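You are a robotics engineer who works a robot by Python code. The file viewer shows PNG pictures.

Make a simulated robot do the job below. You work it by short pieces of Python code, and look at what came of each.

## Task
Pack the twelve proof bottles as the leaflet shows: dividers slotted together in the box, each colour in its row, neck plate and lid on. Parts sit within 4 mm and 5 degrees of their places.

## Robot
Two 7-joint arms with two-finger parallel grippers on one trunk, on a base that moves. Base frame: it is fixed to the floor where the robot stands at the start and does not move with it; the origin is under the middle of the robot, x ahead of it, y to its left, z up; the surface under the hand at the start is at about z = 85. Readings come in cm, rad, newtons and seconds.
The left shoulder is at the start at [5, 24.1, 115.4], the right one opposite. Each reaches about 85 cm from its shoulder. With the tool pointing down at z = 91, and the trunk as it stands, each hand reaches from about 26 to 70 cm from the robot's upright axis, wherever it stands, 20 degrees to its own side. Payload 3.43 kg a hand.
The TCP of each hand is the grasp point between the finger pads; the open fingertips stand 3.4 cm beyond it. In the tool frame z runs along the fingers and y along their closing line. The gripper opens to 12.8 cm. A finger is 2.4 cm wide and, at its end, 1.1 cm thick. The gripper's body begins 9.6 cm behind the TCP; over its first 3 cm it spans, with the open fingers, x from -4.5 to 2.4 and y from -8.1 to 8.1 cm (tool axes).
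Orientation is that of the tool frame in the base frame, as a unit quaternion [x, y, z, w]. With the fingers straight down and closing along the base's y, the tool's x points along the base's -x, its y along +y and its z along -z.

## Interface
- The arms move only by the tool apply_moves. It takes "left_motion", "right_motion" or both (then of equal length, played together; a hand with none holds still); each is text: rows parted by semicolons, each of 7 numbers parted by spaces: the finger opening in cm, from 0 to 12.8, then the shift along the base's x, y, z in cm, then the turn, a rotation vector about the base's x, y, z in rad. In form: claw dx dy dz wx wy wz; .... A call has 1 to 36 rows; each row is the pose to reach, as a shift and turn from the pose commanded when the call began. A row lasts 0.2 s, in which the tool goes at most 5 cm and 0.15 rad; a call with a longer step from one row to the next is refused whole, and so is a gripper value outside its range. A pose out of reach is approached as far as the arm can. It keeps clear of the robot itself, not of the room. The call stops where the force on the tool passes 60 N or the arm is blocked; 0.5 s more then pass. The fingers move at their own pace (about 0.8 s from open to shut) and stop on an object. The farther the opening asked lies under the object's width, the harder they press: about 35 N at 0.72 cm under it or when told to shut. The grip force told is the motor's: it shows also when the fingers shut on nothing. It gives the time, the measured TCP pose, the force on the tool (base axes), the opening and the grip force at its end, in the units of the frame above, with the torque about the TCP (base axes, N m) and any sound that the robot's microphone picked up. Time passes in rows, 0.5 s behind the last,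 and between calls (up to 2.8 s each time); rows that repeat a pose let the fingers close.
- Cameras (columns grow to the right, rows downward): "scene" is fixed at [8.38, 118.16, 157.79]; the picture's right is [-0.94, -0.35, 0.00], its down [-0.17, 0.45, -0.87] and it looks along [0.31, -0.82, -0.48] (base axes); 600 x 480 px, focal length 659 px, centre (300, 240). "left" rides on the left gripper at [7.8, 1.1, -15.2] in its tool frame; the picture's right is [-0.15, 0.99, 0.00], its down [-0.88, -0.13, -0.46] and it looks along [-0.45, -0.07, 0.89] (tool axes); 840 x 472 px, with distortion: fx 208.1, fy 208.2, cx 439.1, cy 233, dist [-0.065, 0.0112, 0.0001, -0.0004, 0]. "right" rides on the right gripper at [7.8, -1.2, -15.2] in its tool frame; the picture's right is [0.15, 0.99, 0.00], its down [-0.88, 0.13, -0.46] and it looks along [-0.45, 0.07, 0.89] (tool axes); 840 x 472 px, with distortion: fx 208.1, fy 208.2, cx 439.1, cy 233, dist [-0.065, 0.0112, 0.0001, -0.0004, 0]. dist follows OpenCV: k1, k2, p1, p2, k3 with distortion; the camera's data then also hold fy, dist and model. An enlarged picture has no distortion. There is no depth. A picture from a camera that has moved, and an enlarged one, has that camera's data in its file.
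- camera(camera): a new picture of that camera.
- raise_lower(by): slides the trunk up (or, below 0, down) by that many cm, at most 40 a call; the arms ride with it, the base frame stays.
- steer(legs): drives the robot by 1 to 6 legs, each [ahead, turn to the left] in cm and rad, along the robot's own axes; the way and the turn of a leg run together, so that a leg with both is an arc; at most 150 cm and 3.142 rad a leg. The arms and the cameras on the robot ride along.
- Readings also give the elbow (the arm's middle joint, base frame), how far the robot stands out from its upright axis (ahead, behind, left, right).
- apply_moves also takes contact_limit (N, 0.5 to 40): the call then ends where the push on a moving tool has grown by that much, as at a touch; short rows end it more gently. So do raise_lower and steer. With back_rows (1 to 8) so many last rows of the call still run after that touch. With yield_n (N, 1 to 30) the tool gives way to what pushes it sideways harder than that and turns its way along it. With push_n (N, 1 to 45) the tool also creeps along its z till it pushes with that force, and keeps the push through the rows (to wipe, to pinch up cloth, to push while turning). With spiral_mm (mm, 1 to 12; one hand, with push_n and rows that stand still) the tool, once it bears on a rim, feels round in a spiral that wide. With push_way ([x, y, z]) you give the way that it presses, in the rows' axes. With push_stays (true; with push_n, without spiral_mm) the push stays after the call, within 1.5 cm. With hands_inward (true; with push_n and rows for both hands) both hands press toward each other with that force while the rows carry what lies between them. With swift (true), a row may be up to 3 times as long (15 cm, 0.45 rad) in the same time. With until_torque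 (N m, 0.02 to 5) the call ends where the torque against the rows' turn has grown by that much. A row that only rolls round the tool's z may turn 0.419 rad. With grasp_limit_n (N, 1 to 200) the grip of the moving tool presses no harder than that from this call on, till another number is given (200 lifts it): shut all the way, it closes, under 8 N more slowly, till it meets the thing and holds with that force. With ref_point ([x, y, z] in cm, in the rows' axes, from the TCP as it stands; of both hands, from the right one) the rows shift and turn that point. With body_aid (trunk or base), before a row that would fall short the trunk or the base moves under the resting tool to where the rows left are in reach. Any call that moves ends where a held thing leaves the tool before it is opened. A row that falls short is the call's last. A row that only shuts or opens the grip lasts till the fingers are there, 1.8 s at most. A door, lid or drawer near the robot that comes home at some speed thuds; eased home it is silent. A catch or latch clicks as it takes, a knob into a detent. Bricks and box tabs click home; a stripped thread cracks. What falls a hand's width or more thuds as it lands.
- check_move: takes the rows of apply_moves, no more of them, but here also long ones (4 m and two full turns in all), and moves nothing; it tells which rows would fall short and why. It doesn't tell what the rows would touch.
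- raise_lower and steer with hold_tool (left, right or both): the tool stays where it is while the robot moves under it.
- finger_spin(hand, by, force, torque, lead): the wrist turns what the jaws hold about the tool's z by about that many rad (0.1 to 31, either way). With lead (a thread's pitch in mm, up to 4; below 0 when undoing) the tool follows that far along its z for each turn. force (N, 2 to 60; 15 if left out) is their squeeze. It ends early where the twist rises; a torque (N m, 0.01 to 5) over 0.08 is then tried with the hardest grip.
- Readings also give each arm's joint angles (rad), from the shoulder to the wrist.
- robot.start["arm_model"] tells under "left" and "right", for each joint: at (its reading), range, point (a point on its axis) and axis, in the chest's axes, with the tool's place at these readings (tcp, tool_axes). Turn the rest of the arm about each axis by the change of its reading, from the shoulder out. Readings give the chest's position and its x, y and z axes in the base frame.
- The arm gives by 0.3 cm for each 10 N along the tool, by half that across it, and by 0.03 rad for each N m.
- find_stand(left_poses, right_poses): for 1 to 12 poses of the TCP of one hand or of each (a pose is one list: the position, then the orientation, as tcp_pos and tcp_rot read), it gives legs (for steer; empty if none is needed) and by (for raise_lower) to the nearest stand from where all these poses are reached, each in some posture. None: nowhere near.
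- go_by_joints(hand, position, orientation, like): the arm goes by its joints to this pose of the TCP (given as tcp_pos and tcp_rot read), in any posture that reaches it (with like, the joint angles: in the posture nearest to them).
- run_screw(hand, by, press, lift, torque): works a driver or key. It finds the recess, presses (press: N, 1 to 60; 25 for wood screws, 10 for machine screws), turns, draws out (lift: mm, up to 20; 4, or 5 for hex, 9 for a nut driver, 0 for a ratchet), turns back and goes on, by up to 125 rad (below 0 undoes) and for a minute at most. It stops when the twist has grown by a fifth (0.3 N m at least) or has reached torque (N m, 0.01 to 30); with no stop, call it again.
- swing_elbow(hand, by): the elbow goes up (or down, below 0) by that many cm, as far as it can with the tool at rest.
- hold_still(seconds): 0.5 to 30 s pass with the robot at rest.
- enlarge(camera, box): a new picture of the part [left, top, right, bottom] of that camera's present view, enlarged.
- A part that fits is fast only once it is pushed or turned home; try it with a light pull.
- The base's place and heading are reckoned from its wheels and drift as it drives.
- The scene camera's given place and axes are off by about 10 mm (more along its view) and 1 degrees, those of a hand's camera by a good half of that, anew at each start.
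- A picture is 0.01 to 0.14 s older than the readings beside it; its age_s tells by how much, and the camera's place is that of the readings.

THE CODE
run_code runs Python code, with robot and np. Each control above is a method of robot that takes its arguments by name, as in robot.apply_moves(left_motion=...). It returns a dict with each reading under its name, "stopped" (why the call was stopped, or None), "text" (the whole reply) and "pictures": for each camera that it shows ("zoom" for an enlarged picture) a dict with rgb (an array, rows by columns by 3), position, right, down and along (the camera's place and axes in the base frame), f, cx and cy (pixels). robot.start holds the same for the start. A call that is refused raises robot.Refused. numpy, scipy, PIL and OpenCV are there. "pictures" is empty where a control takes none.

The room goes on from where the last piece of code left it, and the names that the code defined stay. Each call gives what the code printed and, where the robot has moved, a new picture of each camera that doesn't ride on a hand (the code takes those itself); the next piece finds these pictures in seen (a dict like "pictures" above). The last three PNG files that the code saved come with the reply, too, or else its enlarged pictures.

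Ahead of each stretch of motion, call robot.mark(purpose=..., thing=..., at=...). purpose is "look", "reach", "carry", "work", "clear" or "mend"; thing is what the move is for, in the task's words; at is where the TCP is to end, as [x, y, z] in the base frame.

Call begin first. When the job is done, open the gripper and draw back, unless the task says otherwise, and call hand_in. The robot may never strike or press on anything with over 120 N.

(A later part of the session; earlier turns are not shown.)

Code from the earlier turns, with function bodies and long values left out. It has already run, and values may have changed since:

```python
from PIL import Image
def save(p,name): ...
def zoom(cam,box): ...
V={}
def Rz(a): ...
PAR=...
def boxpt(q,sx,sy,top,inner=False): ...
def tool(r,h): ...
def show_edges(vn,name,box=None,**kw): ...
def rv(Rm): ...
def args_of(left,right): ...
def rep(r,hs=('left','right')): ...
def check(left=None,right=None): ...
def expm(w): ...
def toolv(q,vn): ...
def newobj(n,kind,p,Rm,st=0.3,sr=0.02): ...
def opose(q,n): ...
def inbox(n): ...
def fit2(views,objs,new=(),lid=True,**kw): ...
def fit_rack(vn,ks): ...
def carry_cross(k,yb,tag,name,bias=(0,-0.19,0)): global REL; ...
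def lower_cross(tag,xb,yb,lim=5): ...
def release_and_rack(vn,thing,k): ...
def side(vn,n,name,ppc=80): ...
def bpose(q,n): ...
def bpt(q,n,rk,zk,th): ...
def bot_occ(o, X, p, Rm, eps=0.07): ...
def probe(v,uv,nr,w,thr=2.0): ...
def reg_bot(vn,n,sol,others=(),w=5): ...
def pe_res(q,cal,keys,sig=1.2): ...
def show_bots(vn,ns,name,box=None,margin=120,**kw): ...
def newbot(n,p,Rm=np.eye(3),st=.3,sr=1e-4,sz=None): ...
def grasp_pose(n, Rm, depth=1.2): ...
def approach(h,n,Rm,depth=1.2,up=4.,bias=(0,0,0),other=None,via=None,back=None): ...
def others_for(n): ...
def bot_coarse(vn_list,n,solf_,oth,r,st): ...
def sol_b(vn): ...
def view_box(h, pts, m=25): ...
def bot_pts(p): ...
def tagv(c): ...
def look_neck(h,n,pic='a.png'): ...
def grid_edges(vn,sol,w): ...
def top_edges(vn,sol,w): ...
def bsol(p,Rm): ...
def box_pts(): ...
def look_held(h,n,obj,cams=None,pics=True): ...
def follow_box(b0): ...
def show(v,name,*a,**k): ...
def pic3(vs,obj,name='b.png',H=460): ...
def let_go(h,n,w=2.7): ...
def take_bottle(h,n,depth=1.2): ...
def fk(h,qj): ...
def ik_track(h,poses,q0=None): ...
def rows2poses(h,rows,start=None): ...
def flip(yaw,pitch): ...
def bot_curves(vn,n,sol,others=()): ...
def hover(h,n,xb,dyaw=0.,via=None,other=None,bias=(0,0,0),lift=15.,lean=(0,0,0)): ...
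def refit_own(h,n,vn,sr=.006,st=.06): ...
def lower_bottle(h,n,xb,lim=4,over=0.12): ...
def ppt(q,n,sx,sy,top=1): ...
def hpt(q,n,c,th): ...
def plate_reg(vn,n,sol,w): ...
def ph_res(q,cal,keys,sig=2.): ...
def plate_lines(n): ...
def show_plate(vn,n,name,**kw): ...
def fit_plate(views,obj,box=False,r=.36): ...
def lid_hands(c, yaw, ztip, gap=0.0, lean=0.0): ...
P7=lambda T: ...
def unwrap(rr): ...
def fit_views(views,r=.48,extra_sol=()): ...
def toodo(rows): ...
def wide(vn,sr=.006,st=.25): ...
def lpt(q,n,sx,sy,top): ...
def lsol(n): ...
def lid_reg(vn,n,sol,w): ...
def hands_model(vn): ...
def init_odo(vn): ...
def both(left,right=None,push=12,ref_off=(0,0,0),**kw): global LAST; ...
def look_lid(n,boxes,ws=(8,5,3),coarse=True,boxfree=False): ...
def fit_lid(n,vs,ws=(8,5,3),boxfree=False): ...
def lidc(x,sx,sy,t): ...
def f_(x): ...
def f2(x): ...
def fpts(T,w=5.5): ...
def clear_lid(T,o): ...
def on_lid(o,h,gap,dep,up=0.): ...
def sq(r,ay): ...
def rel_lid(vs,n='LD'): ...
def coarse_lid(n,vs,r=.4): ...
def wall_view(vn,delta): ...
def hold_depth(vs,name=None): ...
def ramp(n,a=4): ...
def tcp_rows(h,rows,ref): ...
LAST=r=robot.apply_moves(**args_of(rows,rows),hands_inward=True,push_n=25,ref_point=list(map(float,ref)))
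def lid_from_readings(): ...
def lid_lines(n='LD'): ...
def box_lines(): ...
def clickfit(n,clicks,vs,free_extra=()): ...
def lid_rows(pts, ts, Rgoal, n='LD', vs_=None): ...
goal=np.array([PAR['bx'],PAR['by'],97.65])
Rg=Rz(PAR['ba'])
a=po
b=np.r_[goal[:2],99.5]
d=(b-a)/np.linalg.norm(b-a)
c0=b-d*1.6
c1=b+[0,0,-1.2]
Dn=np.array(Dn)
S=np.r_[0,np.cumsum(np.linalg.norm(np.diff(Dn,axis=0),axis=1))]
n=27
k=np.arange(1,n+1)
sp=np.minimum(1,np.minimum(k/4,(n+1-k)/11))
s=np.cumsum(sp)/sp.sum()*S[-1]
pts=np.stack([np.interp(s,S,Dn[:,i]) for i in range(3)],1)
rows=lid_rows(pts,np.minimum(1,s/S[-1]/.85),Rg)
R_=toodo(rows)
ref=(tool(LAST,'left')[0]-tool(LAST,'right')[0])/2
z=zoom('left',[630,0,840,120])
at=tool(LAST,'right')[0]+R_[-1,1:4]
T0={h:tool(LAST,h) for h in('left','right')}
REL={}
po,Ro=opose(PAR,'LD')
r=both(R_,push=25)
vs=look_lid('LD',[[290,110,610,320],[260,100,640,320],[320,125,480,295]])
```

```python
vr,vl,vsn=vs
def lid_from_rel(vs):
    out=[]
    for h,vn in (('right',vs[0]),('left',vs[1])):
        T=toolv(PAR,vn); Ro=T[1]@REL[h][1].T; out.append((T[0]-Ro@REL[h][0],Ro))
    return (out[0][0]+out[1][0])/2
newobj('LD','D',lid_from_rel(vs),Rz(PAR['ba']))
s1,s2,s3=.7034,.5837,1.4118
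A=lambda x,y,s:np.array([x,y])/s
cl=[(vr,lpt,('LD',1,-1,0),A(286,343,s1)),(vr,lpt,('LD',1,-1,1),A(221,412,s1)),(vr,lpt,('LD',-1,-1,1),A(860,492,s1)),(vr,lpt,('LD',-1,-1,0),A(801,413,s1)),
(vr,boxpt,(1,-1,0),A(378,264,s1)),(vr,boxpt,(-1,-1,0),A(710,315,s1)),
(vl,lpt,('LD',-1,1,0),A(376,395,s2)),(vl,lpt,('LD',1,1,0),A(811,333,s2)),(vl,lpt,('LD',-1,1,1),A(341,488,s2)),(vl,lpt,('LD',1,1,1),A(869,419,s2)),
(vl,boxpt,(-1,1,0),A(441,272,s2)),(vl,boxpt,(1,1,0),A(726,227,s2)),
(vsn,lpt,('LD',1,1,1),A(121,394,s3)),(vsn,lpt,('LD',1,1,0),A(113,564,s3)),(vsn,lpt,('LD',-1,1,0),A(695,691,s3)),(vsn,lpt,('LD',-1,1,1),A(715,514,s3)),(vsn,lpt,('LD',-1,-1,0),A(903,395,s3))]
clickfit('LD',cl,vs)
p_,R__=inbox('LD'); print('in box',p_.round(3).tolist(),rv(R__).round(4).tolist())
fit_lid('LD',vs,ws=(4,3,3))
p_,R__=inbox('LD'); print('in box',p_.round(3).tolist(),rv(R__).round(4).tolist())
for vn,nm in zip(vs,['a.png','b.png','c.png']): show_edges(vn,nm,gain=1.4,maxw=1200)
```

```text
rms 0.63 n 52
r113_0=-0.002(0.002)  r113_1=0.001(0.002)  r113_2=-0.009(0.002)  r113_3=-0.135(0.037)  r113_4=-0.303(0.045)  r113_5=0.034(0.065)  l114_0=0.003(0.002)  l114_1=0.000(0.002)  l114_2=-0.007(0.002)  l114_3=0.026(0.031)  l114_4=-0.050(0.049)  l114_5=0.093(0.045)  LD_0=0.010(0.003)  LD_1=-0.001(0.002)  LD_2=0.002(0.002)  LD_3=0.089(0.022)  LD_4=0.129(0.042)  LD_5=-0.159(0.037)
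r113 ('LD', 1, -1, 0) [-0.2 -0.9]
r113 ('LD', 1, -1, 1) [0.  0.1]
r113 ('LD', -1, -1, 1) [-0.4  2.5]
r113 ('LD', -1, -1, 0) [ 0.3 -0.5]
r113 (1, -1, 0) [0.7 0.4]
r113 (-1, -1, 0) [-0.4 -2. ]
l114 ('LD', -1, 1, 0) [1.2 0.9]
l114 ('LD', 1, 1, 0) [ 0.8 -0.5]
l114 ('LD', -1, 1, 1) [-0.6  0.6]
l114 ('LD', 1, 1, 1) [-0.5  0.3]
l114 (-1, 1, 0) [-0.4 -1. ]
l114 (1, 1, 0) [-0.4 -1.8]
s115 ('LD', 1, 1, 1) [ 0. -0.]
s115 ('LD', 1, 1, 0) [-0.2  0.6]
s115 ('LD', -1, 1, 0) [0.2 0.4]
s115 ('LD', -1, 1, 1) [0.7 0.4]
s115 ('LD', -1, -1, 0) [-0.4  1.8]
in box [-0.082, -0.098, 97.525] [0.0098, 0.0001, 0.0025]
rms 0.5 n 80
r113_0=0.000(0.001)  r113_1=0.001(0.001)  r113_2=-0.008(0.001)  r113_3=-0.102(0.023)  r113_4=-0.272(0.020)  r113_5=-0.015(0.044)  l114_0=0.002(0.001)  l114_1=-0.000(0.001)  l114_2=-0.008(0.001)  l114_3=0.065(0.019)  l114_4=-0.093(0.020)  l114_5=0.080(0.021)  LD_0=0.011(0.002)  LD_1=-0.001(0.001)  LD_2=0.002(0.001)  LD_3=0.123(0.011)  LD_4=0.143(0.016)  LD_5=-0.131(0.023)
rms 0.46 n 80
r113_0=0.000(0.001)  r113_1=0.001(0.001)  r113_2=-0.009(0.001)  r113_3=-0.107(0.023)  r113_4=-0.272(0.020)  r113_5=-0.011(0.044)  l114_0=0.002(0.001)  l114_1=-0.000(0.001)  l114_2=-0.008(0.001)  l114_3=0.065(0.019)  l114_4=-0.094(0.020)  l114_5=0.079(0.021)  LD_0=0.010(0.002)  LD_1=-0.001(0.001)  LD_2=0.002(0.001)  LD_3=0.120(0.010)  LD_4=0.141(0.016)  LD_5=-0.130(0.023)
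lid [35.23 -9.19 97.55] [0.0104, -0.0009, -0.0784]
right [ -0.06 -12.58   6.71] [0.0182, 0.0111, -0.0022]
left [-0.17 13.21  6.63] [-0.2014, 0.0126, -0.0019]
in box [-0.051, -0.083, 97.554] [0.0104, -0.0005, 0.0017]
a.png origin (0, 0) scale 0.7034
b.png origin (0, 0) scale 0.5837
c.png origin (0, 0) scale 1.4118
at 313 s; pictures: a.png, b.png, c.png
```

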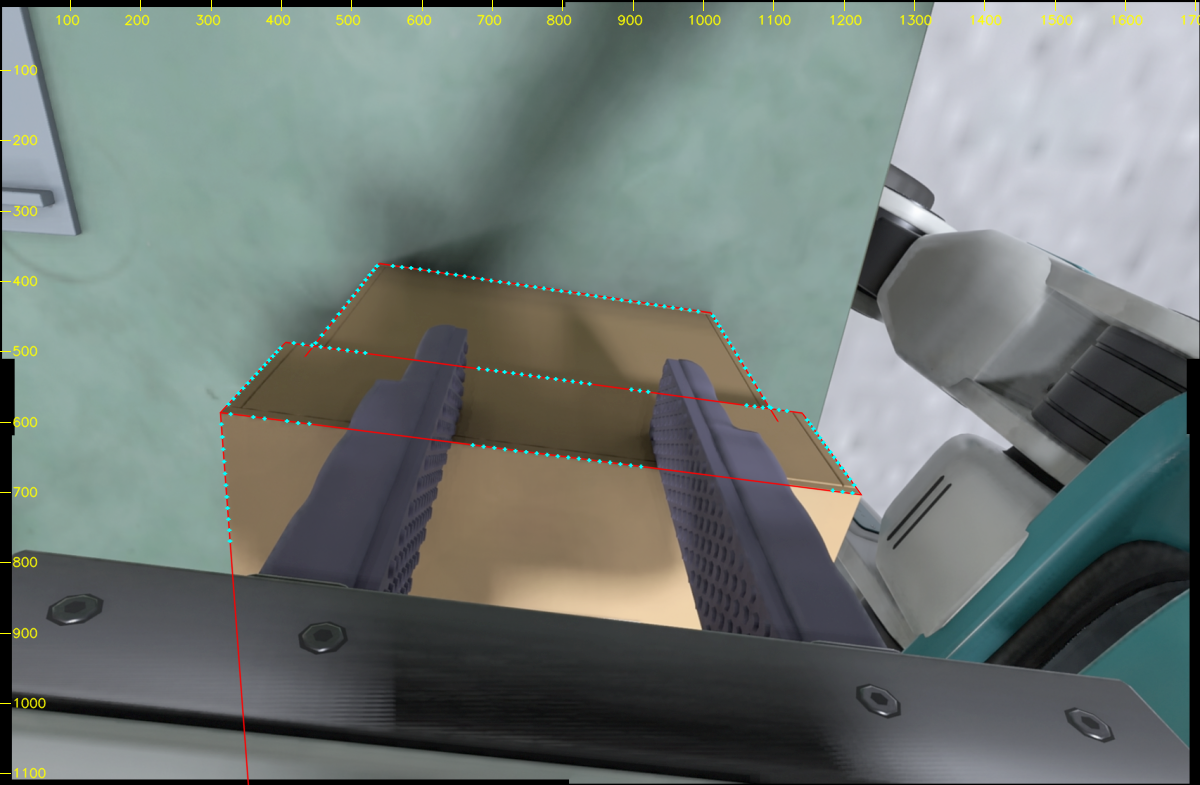

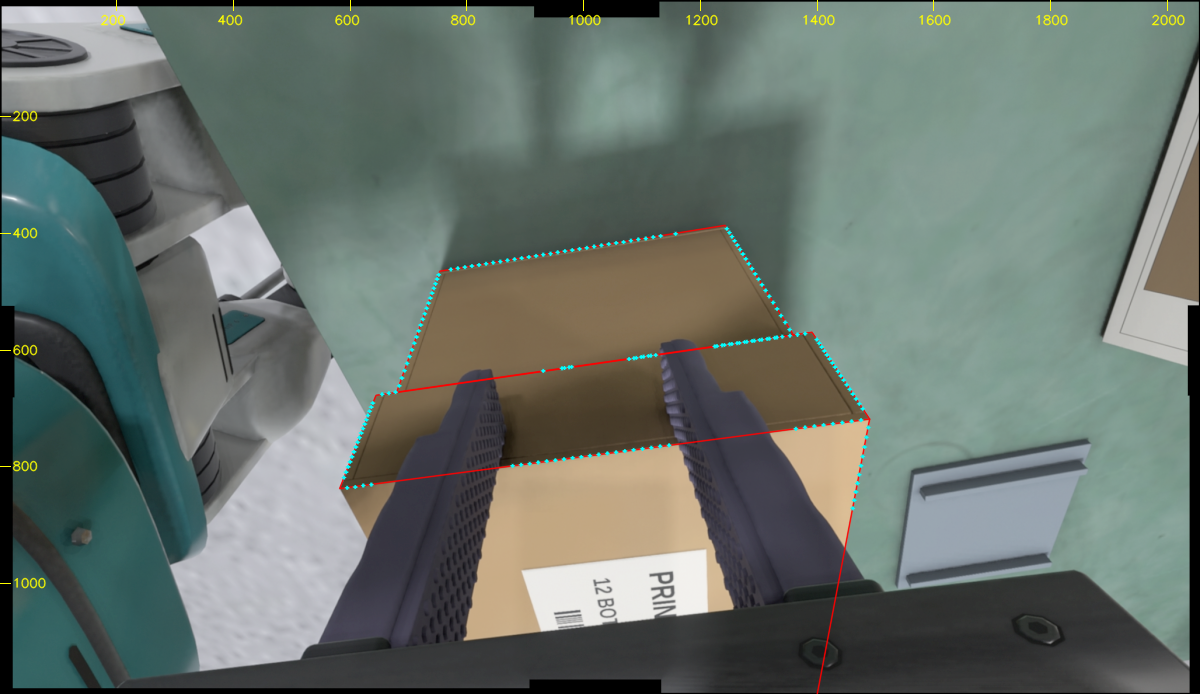

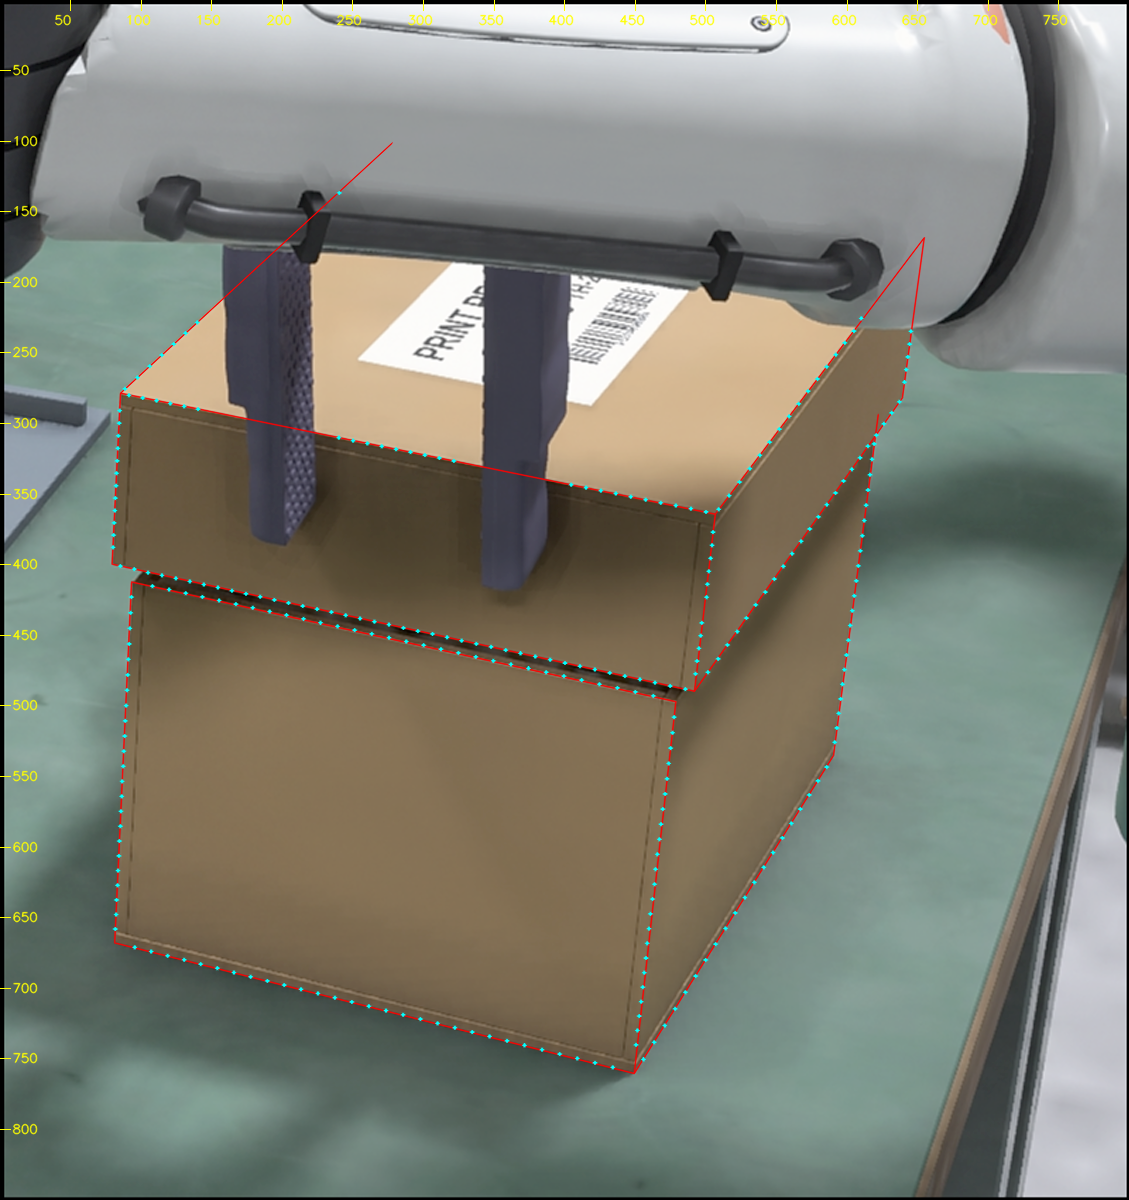

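```python
po,Ro=opose(PAR,'LD')
for h,vn in (('right',vs[0]),('left',vs[1])):
    T=toolv(PAR,vn); REL[h]=(Ro.T@(T[0]-po),Ro.T@T[1])
g=np.array([PAR['bx'],PAR['by']])
dz=np.array([.04,.1,.2,.35,.55,.8,1.1,1.5,1.95,2.4,2.85,3.3,3.7,4.0,4.25,4.45,4.6]); t=np.minimum(1,np.arange(1,len(dz)+1)/2.)
pts=np.c_[po[:2]+t[:,None]*(g-po[:2]),po[2]-dz]
rows=lid_rows(pts,t*.85,Rz(PAR['ba'])); R_=toodo(rows); print(np.round(R_[[0,1,-1]],4).tolist())
ref=(tool(LAST,'left')[0]-tool(LAST,'right')[0])/2
c=check(tcp_rows('left',R_,ref),tcp_rows('right',R_,ref))
if 'every row is in reach' in c['text']:
    robot.mark(purpose='carry',thing='lid',at=list(map(float,tool(LAST,'right')[0]+R_[-1,1:4])))
    T0={h:tool(LAST,h) for h in('left','right')}
    try:
        r=both(R_,push=25,contact_limit=6); sq(r,Rz(-.072)[:,1])
        for h in('left','right'): print(h,tool(r,h)[0]-T0[h][0],tcp_rows(h,R_[-1:],ref)[0][1:4])
        vs=look_lid('LD',[[290,110,610,320],[260,100,640,320],[320,125,480,295]])
        hold_depth(vs)
        for vn,nm in zip(vs,['a.png','b.png','c.png']): show(V[vn],nm,gain=1.4,maxw=1200)
    except robot.Refused as e: print('refused',e)
```

```text
[[5.5, 0.0324, 0.069, -0.0411, -0.0044, 0.0005, -0.0007], [5.5, 0.0648, 0.1381, -0.1024, -0.0088, 0.0011, -0.0015], [5.5, 0.0648, 0.1381, -4.6024, -0.0088, 0.0011, -0.0015]]
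every row is in reach
t 316.9 stopped: stopped in row 17 (right hand): the force on the tool changed by as much as was asked; the commanded pose now lies on the row's line, as far along as the tool got
  left [36.05  4.31 99.67] yaw -1.642 z-axis [ -26. -191. -981.] w 5.55 gf 0.0 F [0.6, 1.8, 0.2] M [0.02, 0.01, 0.0] q [ 1.75  1.08 -1.74  2.4   1.63 -1.31  0.06]
  right [ 34.4  -21.43  99.84] yaw 1.499 z-axis [   -9.    16. -1000.] w 5.49 gf 0.0 F [-0.2, -0.9, -0.5] M [-0.03, 0.02, 0.06] q [ 1.58  0.46 -1.53  1.88 -1.54  1.6   2.67]
   ["left joints allow a turn about the tool's z of: [2.967, -2.967]", "right joints allow a turn about the tool's z of: [0.349, -5.585]", "stopped in row 17 (right hand): the force on the tool changed by as much as was asked; the commanded pose now lies on the row's line, as far along as the tool got"]
left along 1.8 rest [ 0.47 -0.03  0.2 ] M [0.02, 0.01, 0.0]
right along -0.9 rest [-0.13  0.01 -0.5 ] M [-0.03, 0.02, 0.06]
apart 25.79
left [-0.06  0.22 -4.64] [ 0.08  0.13 -4.72]
right [ 0.12  0.09 -4.24] [ 0.05  0.14 -4.49]
r116 top edge above tips 2.22 lower edge -2.98
l117 top edge above tips 2.25 lower edge -2.95
a.png origin (0, 0) scale 0.7034
b.png origin (0, 0) scale 0.5837
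c.png origin (0, 0) scale 1.4118
at 317 s; pictures: scene, a.png, b.png, c.png
```

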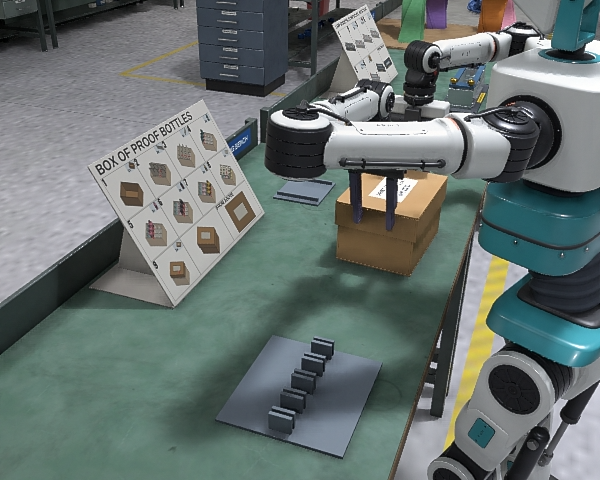

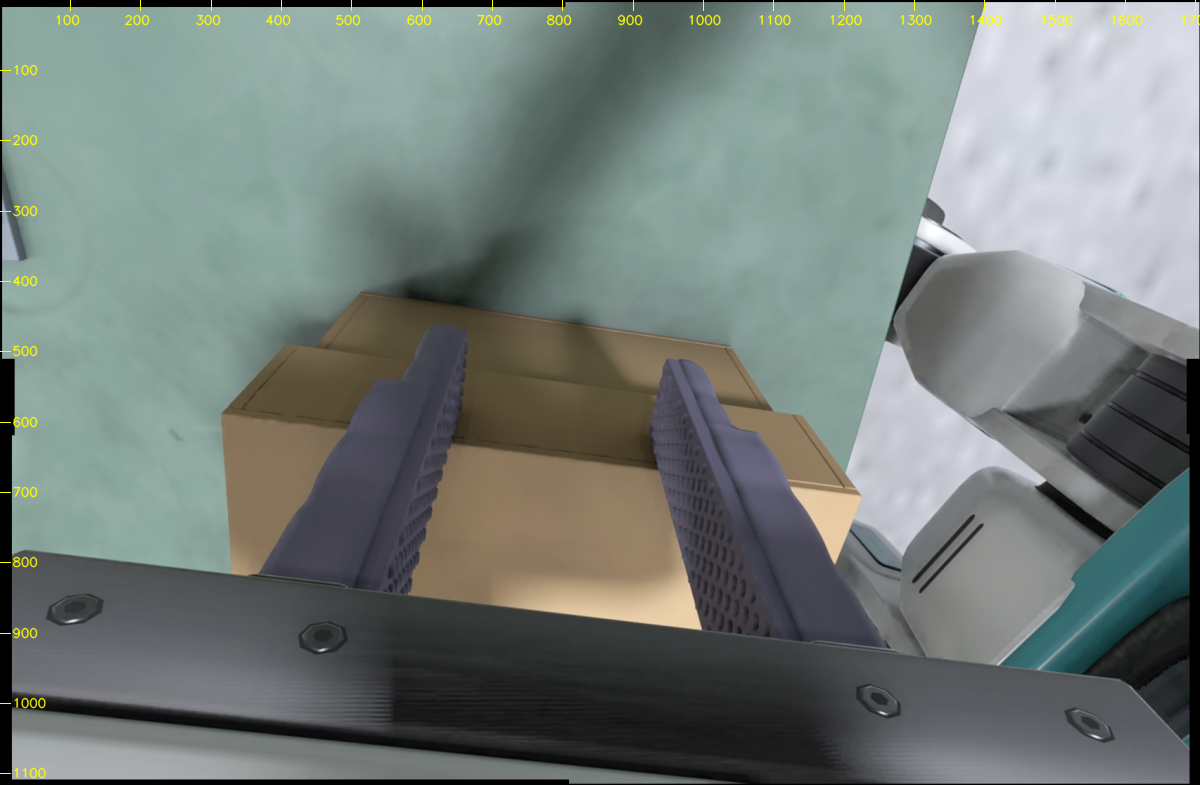

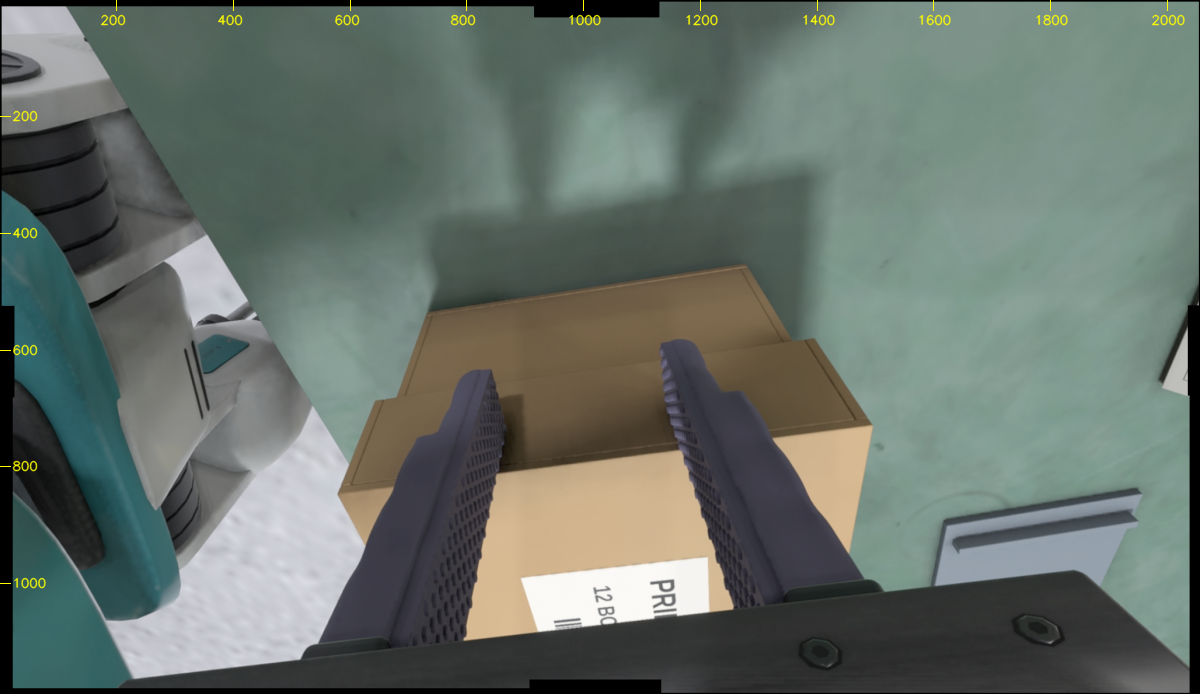

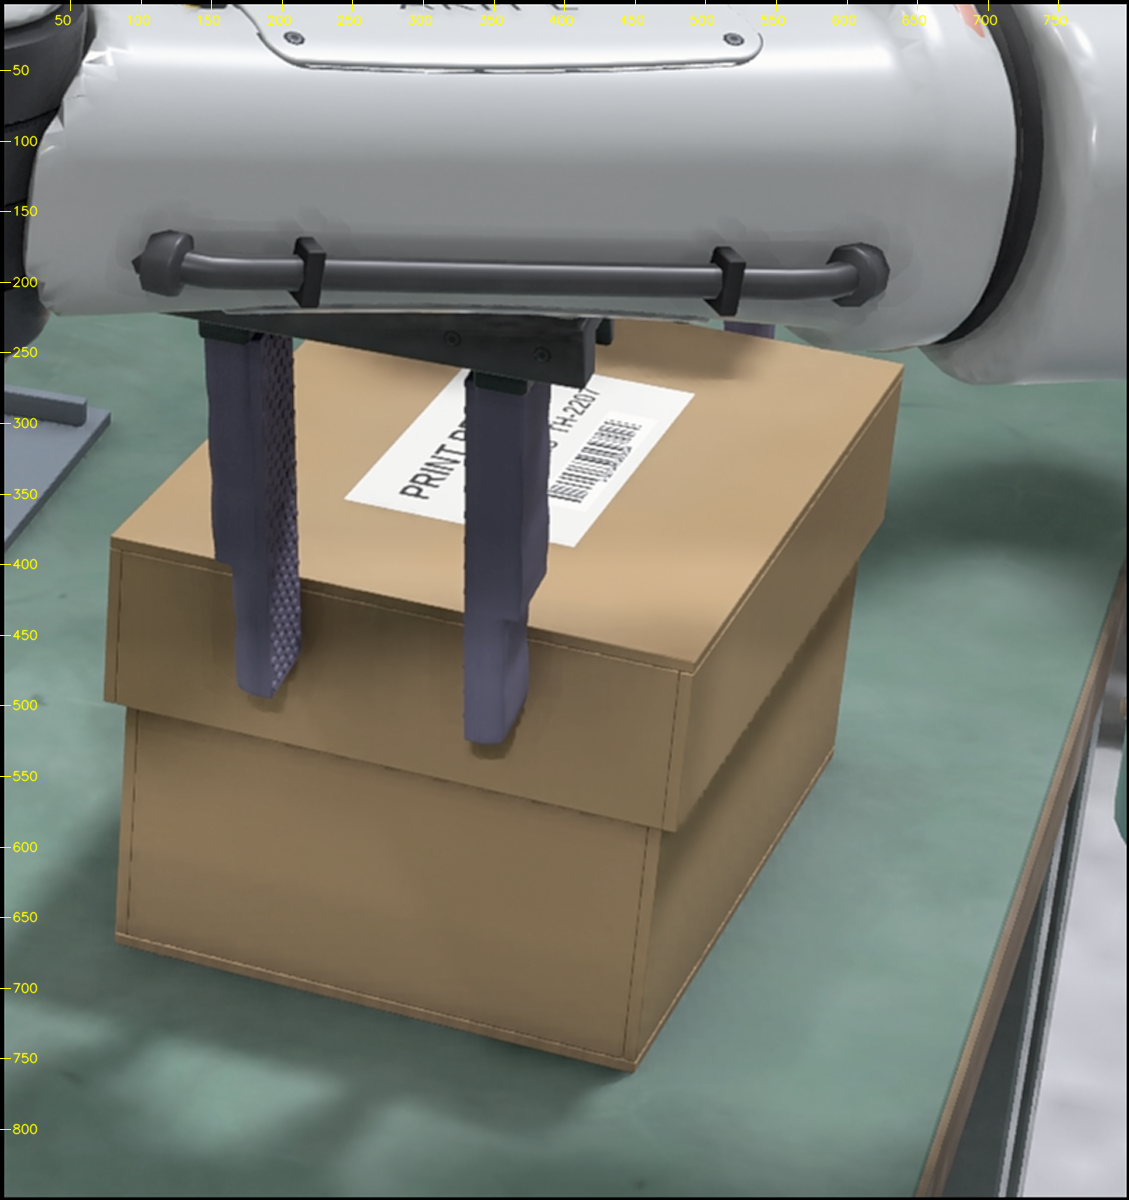

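```python
vr,vl,vsn=vs
newobj('LD','D',[PAR['bx'],PAR['by'],93.27],Rz(PAR['ba']))
cl=[(vr,lpt,('LD',1,-1,0),A(288,345,s1)),(vr,lpt,('LD',1,-1,1),A(222,413,s1)),(vr,lpt,('LD',-1,-1,1),A(861,495,s1)),(vr,lpt,('LD',-1,-1,0),A(802,415,s1)),
(vr,boxpt,(1,-1,0),A(362,292,s1)),(vr,boxpt,(-1,-1,0),A(731,345,s1)),
(vl,lpt,('LD',-1,1,0),A(375,401,s2)),(vl,lpt,('LD',1,1,0),A(815,338,s2)),(vl,lpt,('LD',-1,1,1),A(338,494,s2)),(vl,lpt,('LD',1,1,1),A(872,426,s2)),
(vl,boxpt,(-1,1,0),A(428,312,s2)),(vl,boxpt,(1,1,0),A(746,265,s2)),
(vsn,lpt,('LD',1,1,1),A(111,538,s3)),(vsn,lpt,('LD',1,1,0),A(104,701,s3)),(vsn,lpt,('LD',-1,1,0),A(677,832,s3)),(vsn,lpt,('LD',-1,1,1),A(694,665,s3)),(vsn,lpt,('LD',-1,-1,1),A(904,365,s3))]
clickfit('LD',cl,vs)
fit_lid('LD',vs,ws=(4,3,3),boxfree=True)
p_,R__=inbox('LD'); print('in box',p_.round(3).tolist(),rv(R__).round(4).tolist())
print('bottle tops',PAR['zt']+PAR['bf']+PAR['oH'],'lid top',p_[2]+PAR['lH'])
for vn,nm in zip(vs,['a.png','b.png','c.png']): show_edges(vn,nm,gain=1.4,maxw=1000)
```

```text
rms 0.52 n 52
r116_0=-0.001(0.002)  r116_1=-0.001(0.002)  r116_2=-0.008(0.002)  r116_3=-0.098(0.035)  r116_4=-0.361(0.038)  r116_5=-0.018(0.057)  l117_0=0.001(0.002)  l117_1=0.001(0.002)  l117_2=-0.006(0.002)  l117_3=0.047(0.031)  l117_4=-0.190(0.039)  l117_5=0.028(0.045)  LD_0=0.001(0.003)  LD_1=-0.001(0.002)  LD_2=0.003(0.001)  LD_3=-0.010(0.021)  LD_4=0.024(0.036)  LD_5=-0.063(0.033)
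r116 ('LD', 1, -1, 0) [-1.  -0.8]
r116 ('LD', 1, -1, 1) [1.2 0.9]
r116 ('LD', -1, -1, 1) [0.1 0.4]
r116 ('LD', -1, -1, 0) [ 0.1 -0.5]
r116 (1, -1, 0) [-0.6 -1.2]
r116 (-1, -1, 0) [-0.5  0.4]
l117 ('LD', -1, 1, 0) [ 0.9 -0.6]
l117 ('LD', 1, 1, 0) [-1.5  0.2]
l117 ('LD', -1, 1, 1) [-0.1  1. ]
l117 ('LD', 1, 1, 1) [ 0.6 -0.3]
l117 (-1, 1, 0) [-1.1  0.9]
l117 (1, 1, 0) [ 0.6 -1.9]
s118 ('LD', 1, 1, 1) [-0.4 -0.7]
s118 ('LD', 1, 1, 0) [-0.7  0.7]
s118 ('LD', -1, 1, 0) [-0.8  1.1]
s118 ('LD', -1, 1, 1) [ 1.  -1.4]
s118 ('LD', -1, -1, 1) [-0.3  0.3]
rms 0.37 n 78
r116_0=-0.001(0.002)  r116_1=0.000(0.002)  r116_2=-0.009(0.001)  r116_3=-0.118(0.023)  r116_4=-0.357(0.036)  r116_5=-0.032(0.036)  l117_0=0.003(0.002)  l117_1=0.000(0.001)  l117_2=-0.008(0.001)  l117_3=0.084(0.020)  l117_4=-0.262(0.034)  l117_5=0.038(0.026)  LD_0=-0.001(0.001)  LD_1=-0.000(0.001)  LD_2=0.001(0.001)  LD_3=0.007(0.012)  LD_4=-0.010(0.034)  LD_5=-0.019(0.020)  bx=35.290(0.012)  by=-9.127(0.032)  ba=-0.081(0.001)
rms 0.37 n 78
r116_0=-0.001(0.002)  r116_1=0.000(0.002)  r116_2=-0.009(0.001)  r116_3=-0.118(0.023)  r116_4=-0.356(0.036)  r116_5=-0.032(0.036)  l117_0=0.003(0.002)  l117_1=0.000(0.001)  l117_2=-0.008(0.001)  l117_3=0.084(0.020)  l117_4=-0.262(0.034)  l117_5=0.038(0.026)  LD_0=-0.000(0.001)  LD_1=-0.000(0.001)  LD_2=0.001(0.001)  LD_3=0.006(0.012)  LD_4=-0.009(0.034)  LD_5=-0.019(0.020)  bx=35.290(0.012)  by=-9.127(0.032)  ba=-0.081(0.001)
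lid [35.29 -9.12 93.25] [-0.0005, -0.0001, -0.0788]
right [ -0.04 -12.6    6.69] [0.0128, 0.011, -0.0012]
left [-0.16 13.22  6.39] [-0.1887, 0.0145, -0.0015]
in box [0.002, 0.008, 93.251] [-0.0005, -0.0002, 0.002]
bottle tops 98.23325414347964 lid top 98.59184874800052
a.png origin (0, 0) scale 0.5862
b.png origin (0, 0) scale 0.4864
c.png origin (0, 0) scale 1.25
at 317 s; pictures: a.png, b.png, c.png
```

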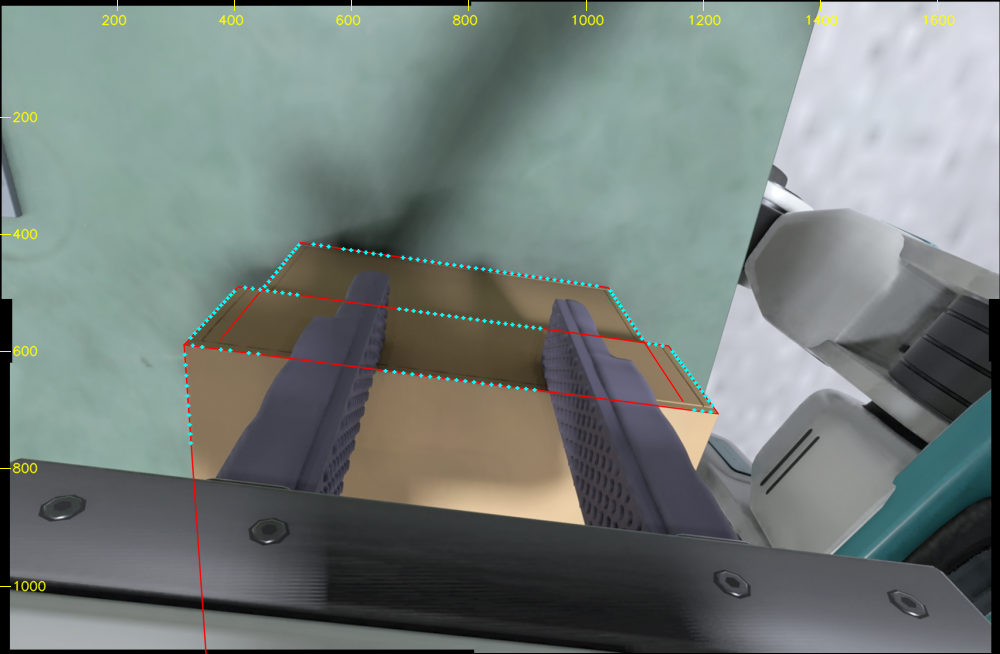

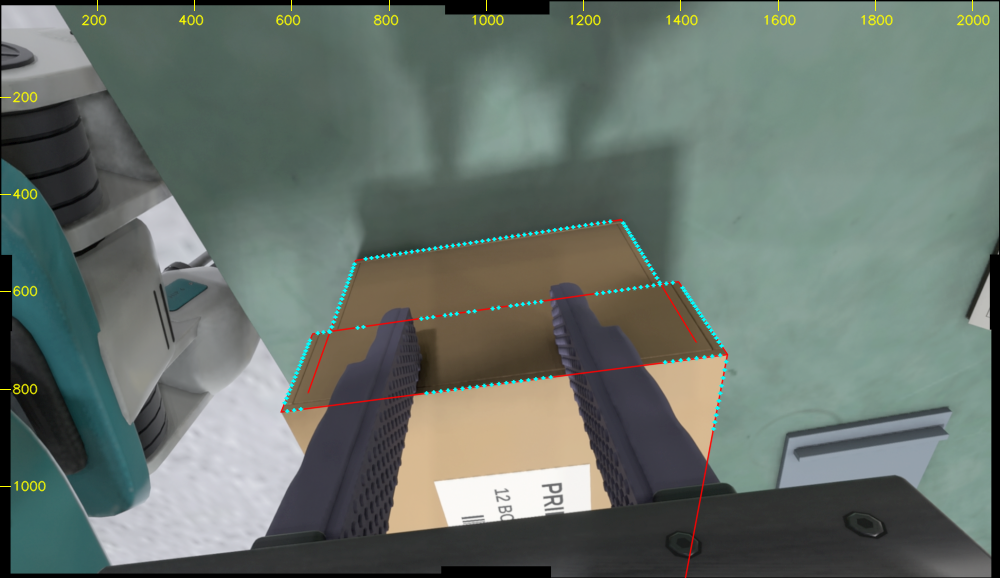

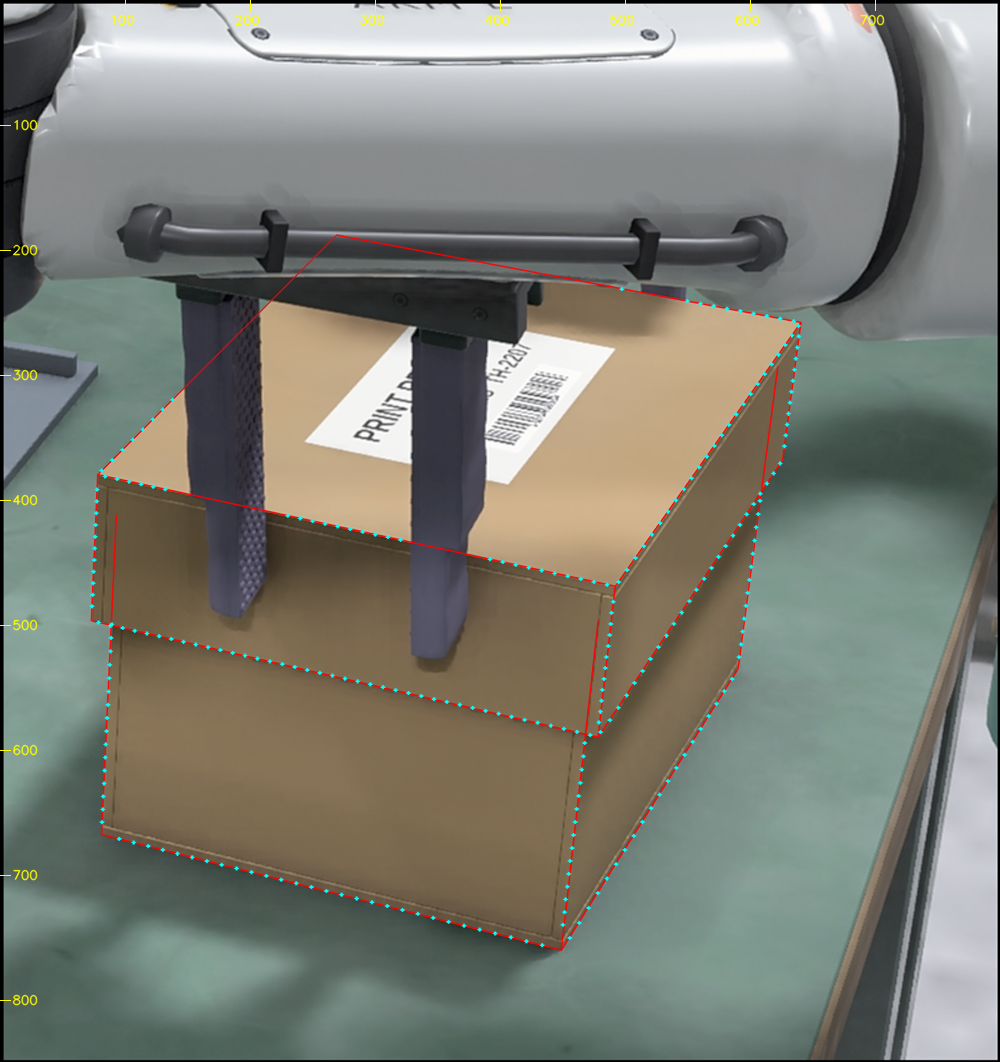

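```python
ay=Rz(-.072)[:,1]
def away(s):
    out=np.array([.4,1.2,2.3,3.5,4.6,5.6,6.4,7.,7.4,7.5]); up=np.array([0,.1,.7,2.2,4.6,7.4,10.2,12.4,13.6,14.]); g=np.array([5.5,5.5,6.5,8,9.5,11,12.5,12.8,12.8,12.8])
    return np.array([np.r_[gg,s*o*ay+[0,0,u],0,0,0] for gg,o,u in zip(g,out,up)])
L_,Rr_=away(1),away(-1)
c=check(L_,Rr_)
if 'every row is in reach' in c['text']:
    robot.mark(purpose='clear',thing='lid',at=list(map(float,tool(LAST,'right')[0]+Rr_[-1,1:4])))
    r=robot.apply_moves(**args_of(L_,Rr_)); LAST=r; rep(r)
    vs=look_lid('LD',[[290,110,610,340],[260,100,640,340],[320,125,480,295]])
    for vn,nm in zip(vs,['a.png','b.png','c.png']): show(V[vn],nm,lines=lid_lines(),gain=1.3,maxw=1000)
```

```text
every row is in reach
t 319.3 stopped: None
  left [ 36.61  11.73 113.59] yaw -1.643 z-axis [ -24. -194. -981.] w 12.54 gf 0.1 F [0.4, 0.2, -0.3] M [0.0, -0.02, 0.01] q [ 2.03  1.31 -1.46  2.32  2.09 -1.69 -0.15]
  right [ 33.82 -28.73 114.04] yaw 1.496 z-axis [   -4.    19. -1000.] w 12.78 gf 0.1 F [0.1, -0.1, 0.1] M [-0.03, 0.02, 0.01] q [ 1.86  0.62 -1.45  1.77 -1.25  1.79  2.46]
   ["left joints allow a turn about the tool's z of: [2.793, -3.142]", "right joints allow a turn about the tool's z of: [0.524, -5.411]"]
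a.png origin (0, 0) scale 0.5862
b.png origin (0, 0) scale 0.4864
c.png origin (0, 0) scale 1.25
at 319 s; pictures: scene, a.png, b.png, c.png
```

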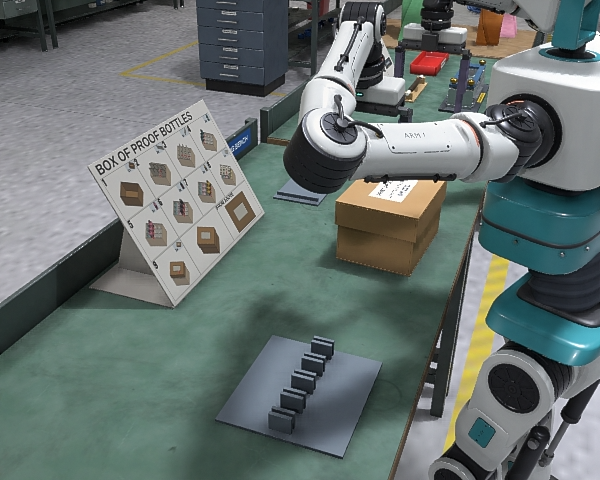

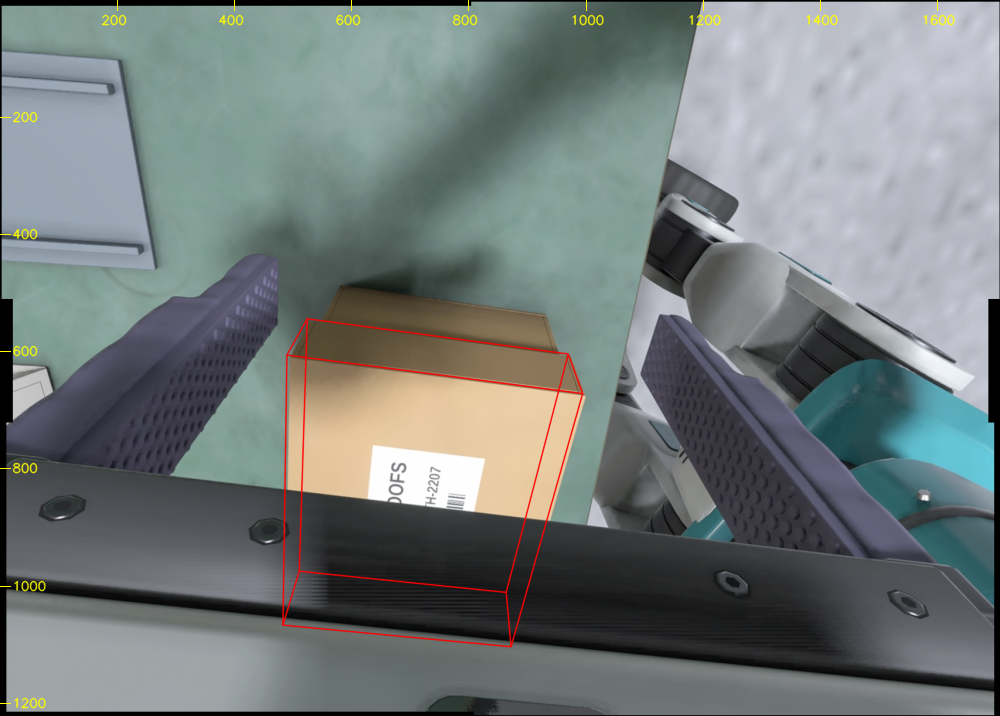

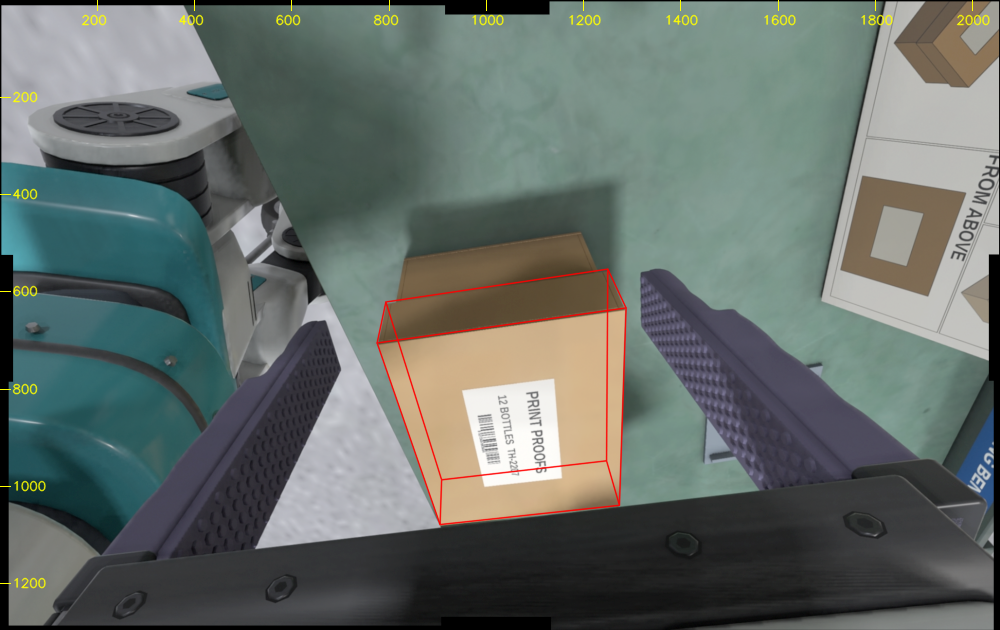

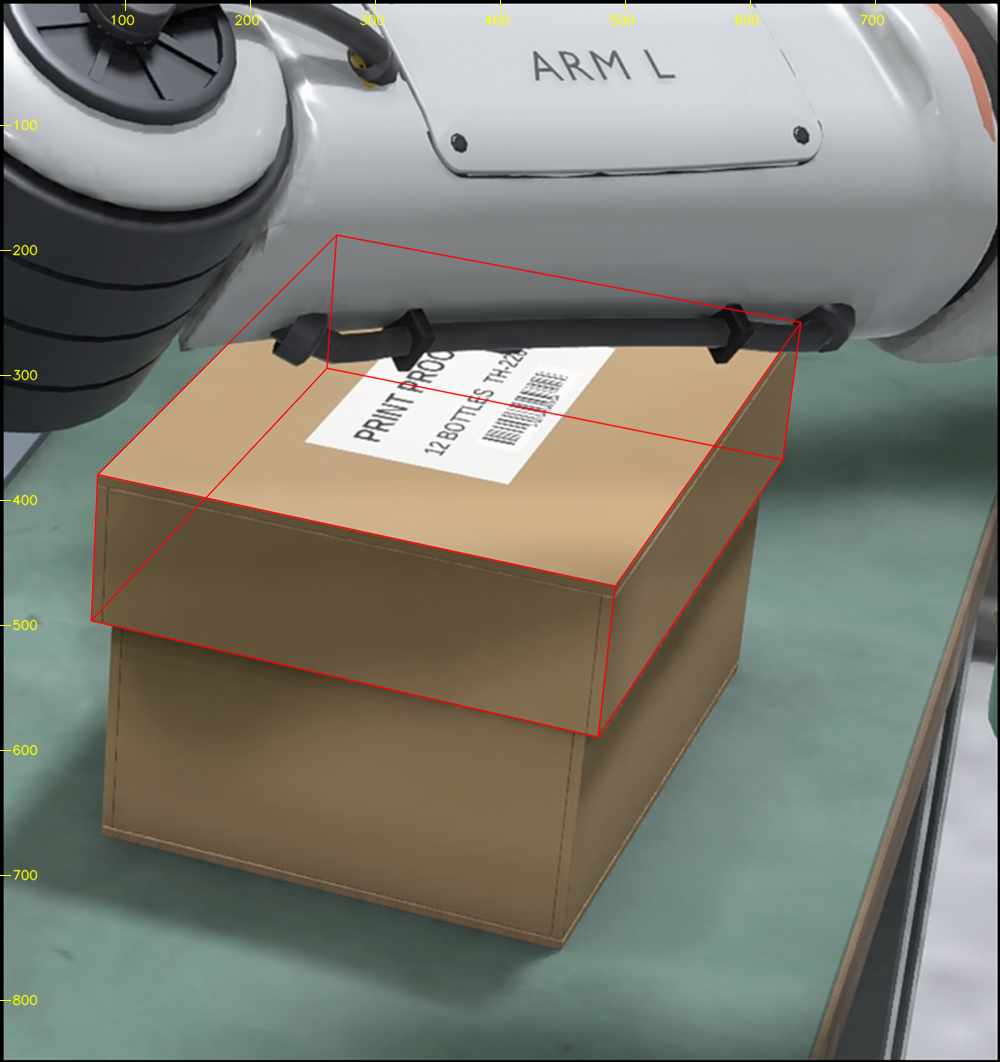

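```python
fit_lid('LD',vs,ws=(6,4,3),boxfree=True)
p_,R__=inbox('LD'); print('in box',p_.round(3).tolist(),rv(R__).round(4).tolist(),'lid top',round(p_[2]+PAR['lH'],2))
l=robot.camera(camera='left')['pictures']['left']; r=robot.camera(camera='right')['pictures']['right']
Image.fromarray(np.vstack([l['rgb'],r['rgb']]).astype(np.uint8)).save('lr.png')
```

```text
rms 0.67 n 82
r119_0=-0.001(0.002)  r119_1=0.000(0.002)  r119_2=-0.010(0.002)  r119_3=-0.062(0.048)  r119_4=-0.338(0.055)  r119_5=-0.102(0.057)  l120_0=0.002(0.002)  l120_1=0.001(0.002)  l120_2=-0.007(0.001)  l120_3=0.122(0.042)  l120_4=-0.119(0.054)  l120_5=0.060(0.045)  LD_0=0.003(0.002)  LD_1=-0.000(0.002)  LD_2=0.002(0.001)  LD_3=0.009(0.013)  LD_4=0.021(0.040)  LD_5=-0.055(0.024)  bx=35.294(0.013)  by=-9.144(0.034)  ba=-0.081(0.001)
bad ('r119', 'lpt', "('LD', 1, -1, 1)", "('LD', -1, -1, 1)") [ 0.7 -2.5] 27
lid [35.3  -9.09 93.22] [0.0034, -0.0003, -0.0781]
right [ -0.07 -19.97  20.79] [0.0148, 0.009, -0.0037]
left [-0.21 20.69 20.34] [-0.1988, 0.0115, -0.0011]
in box [-0.002, 0.054, 93.215] [0.0034, -0.0002, 0.0027] lid top 98.56
at 319 s; pictures: lr.png
```

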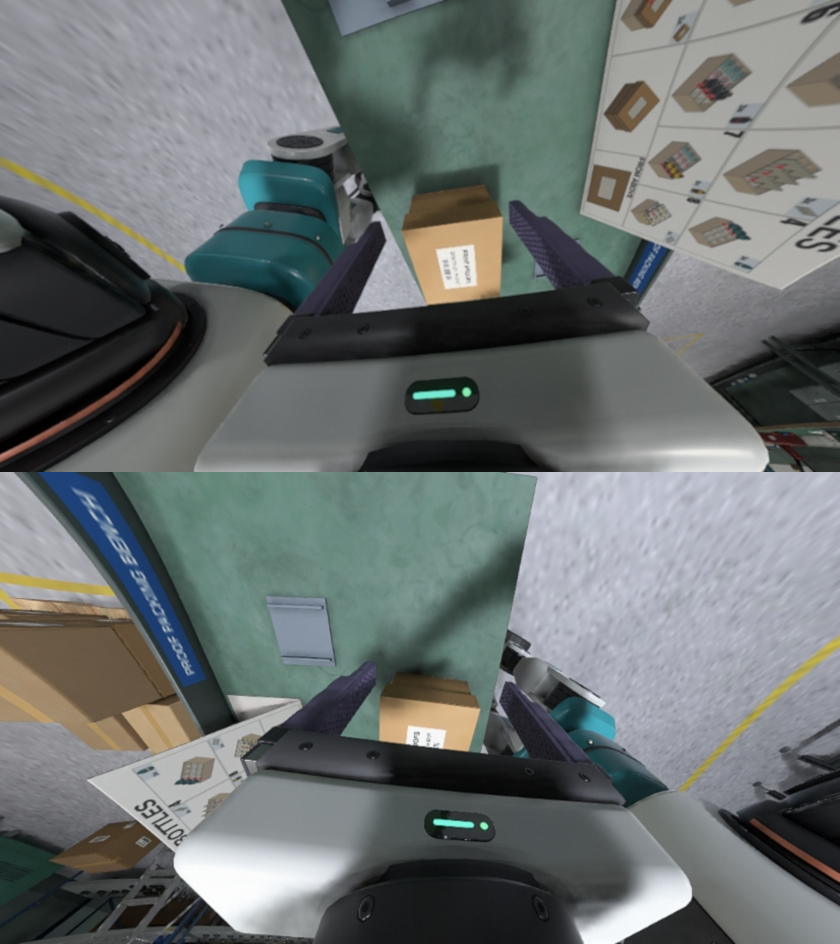

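Request:
hand_in()

```text
Handed in.
```

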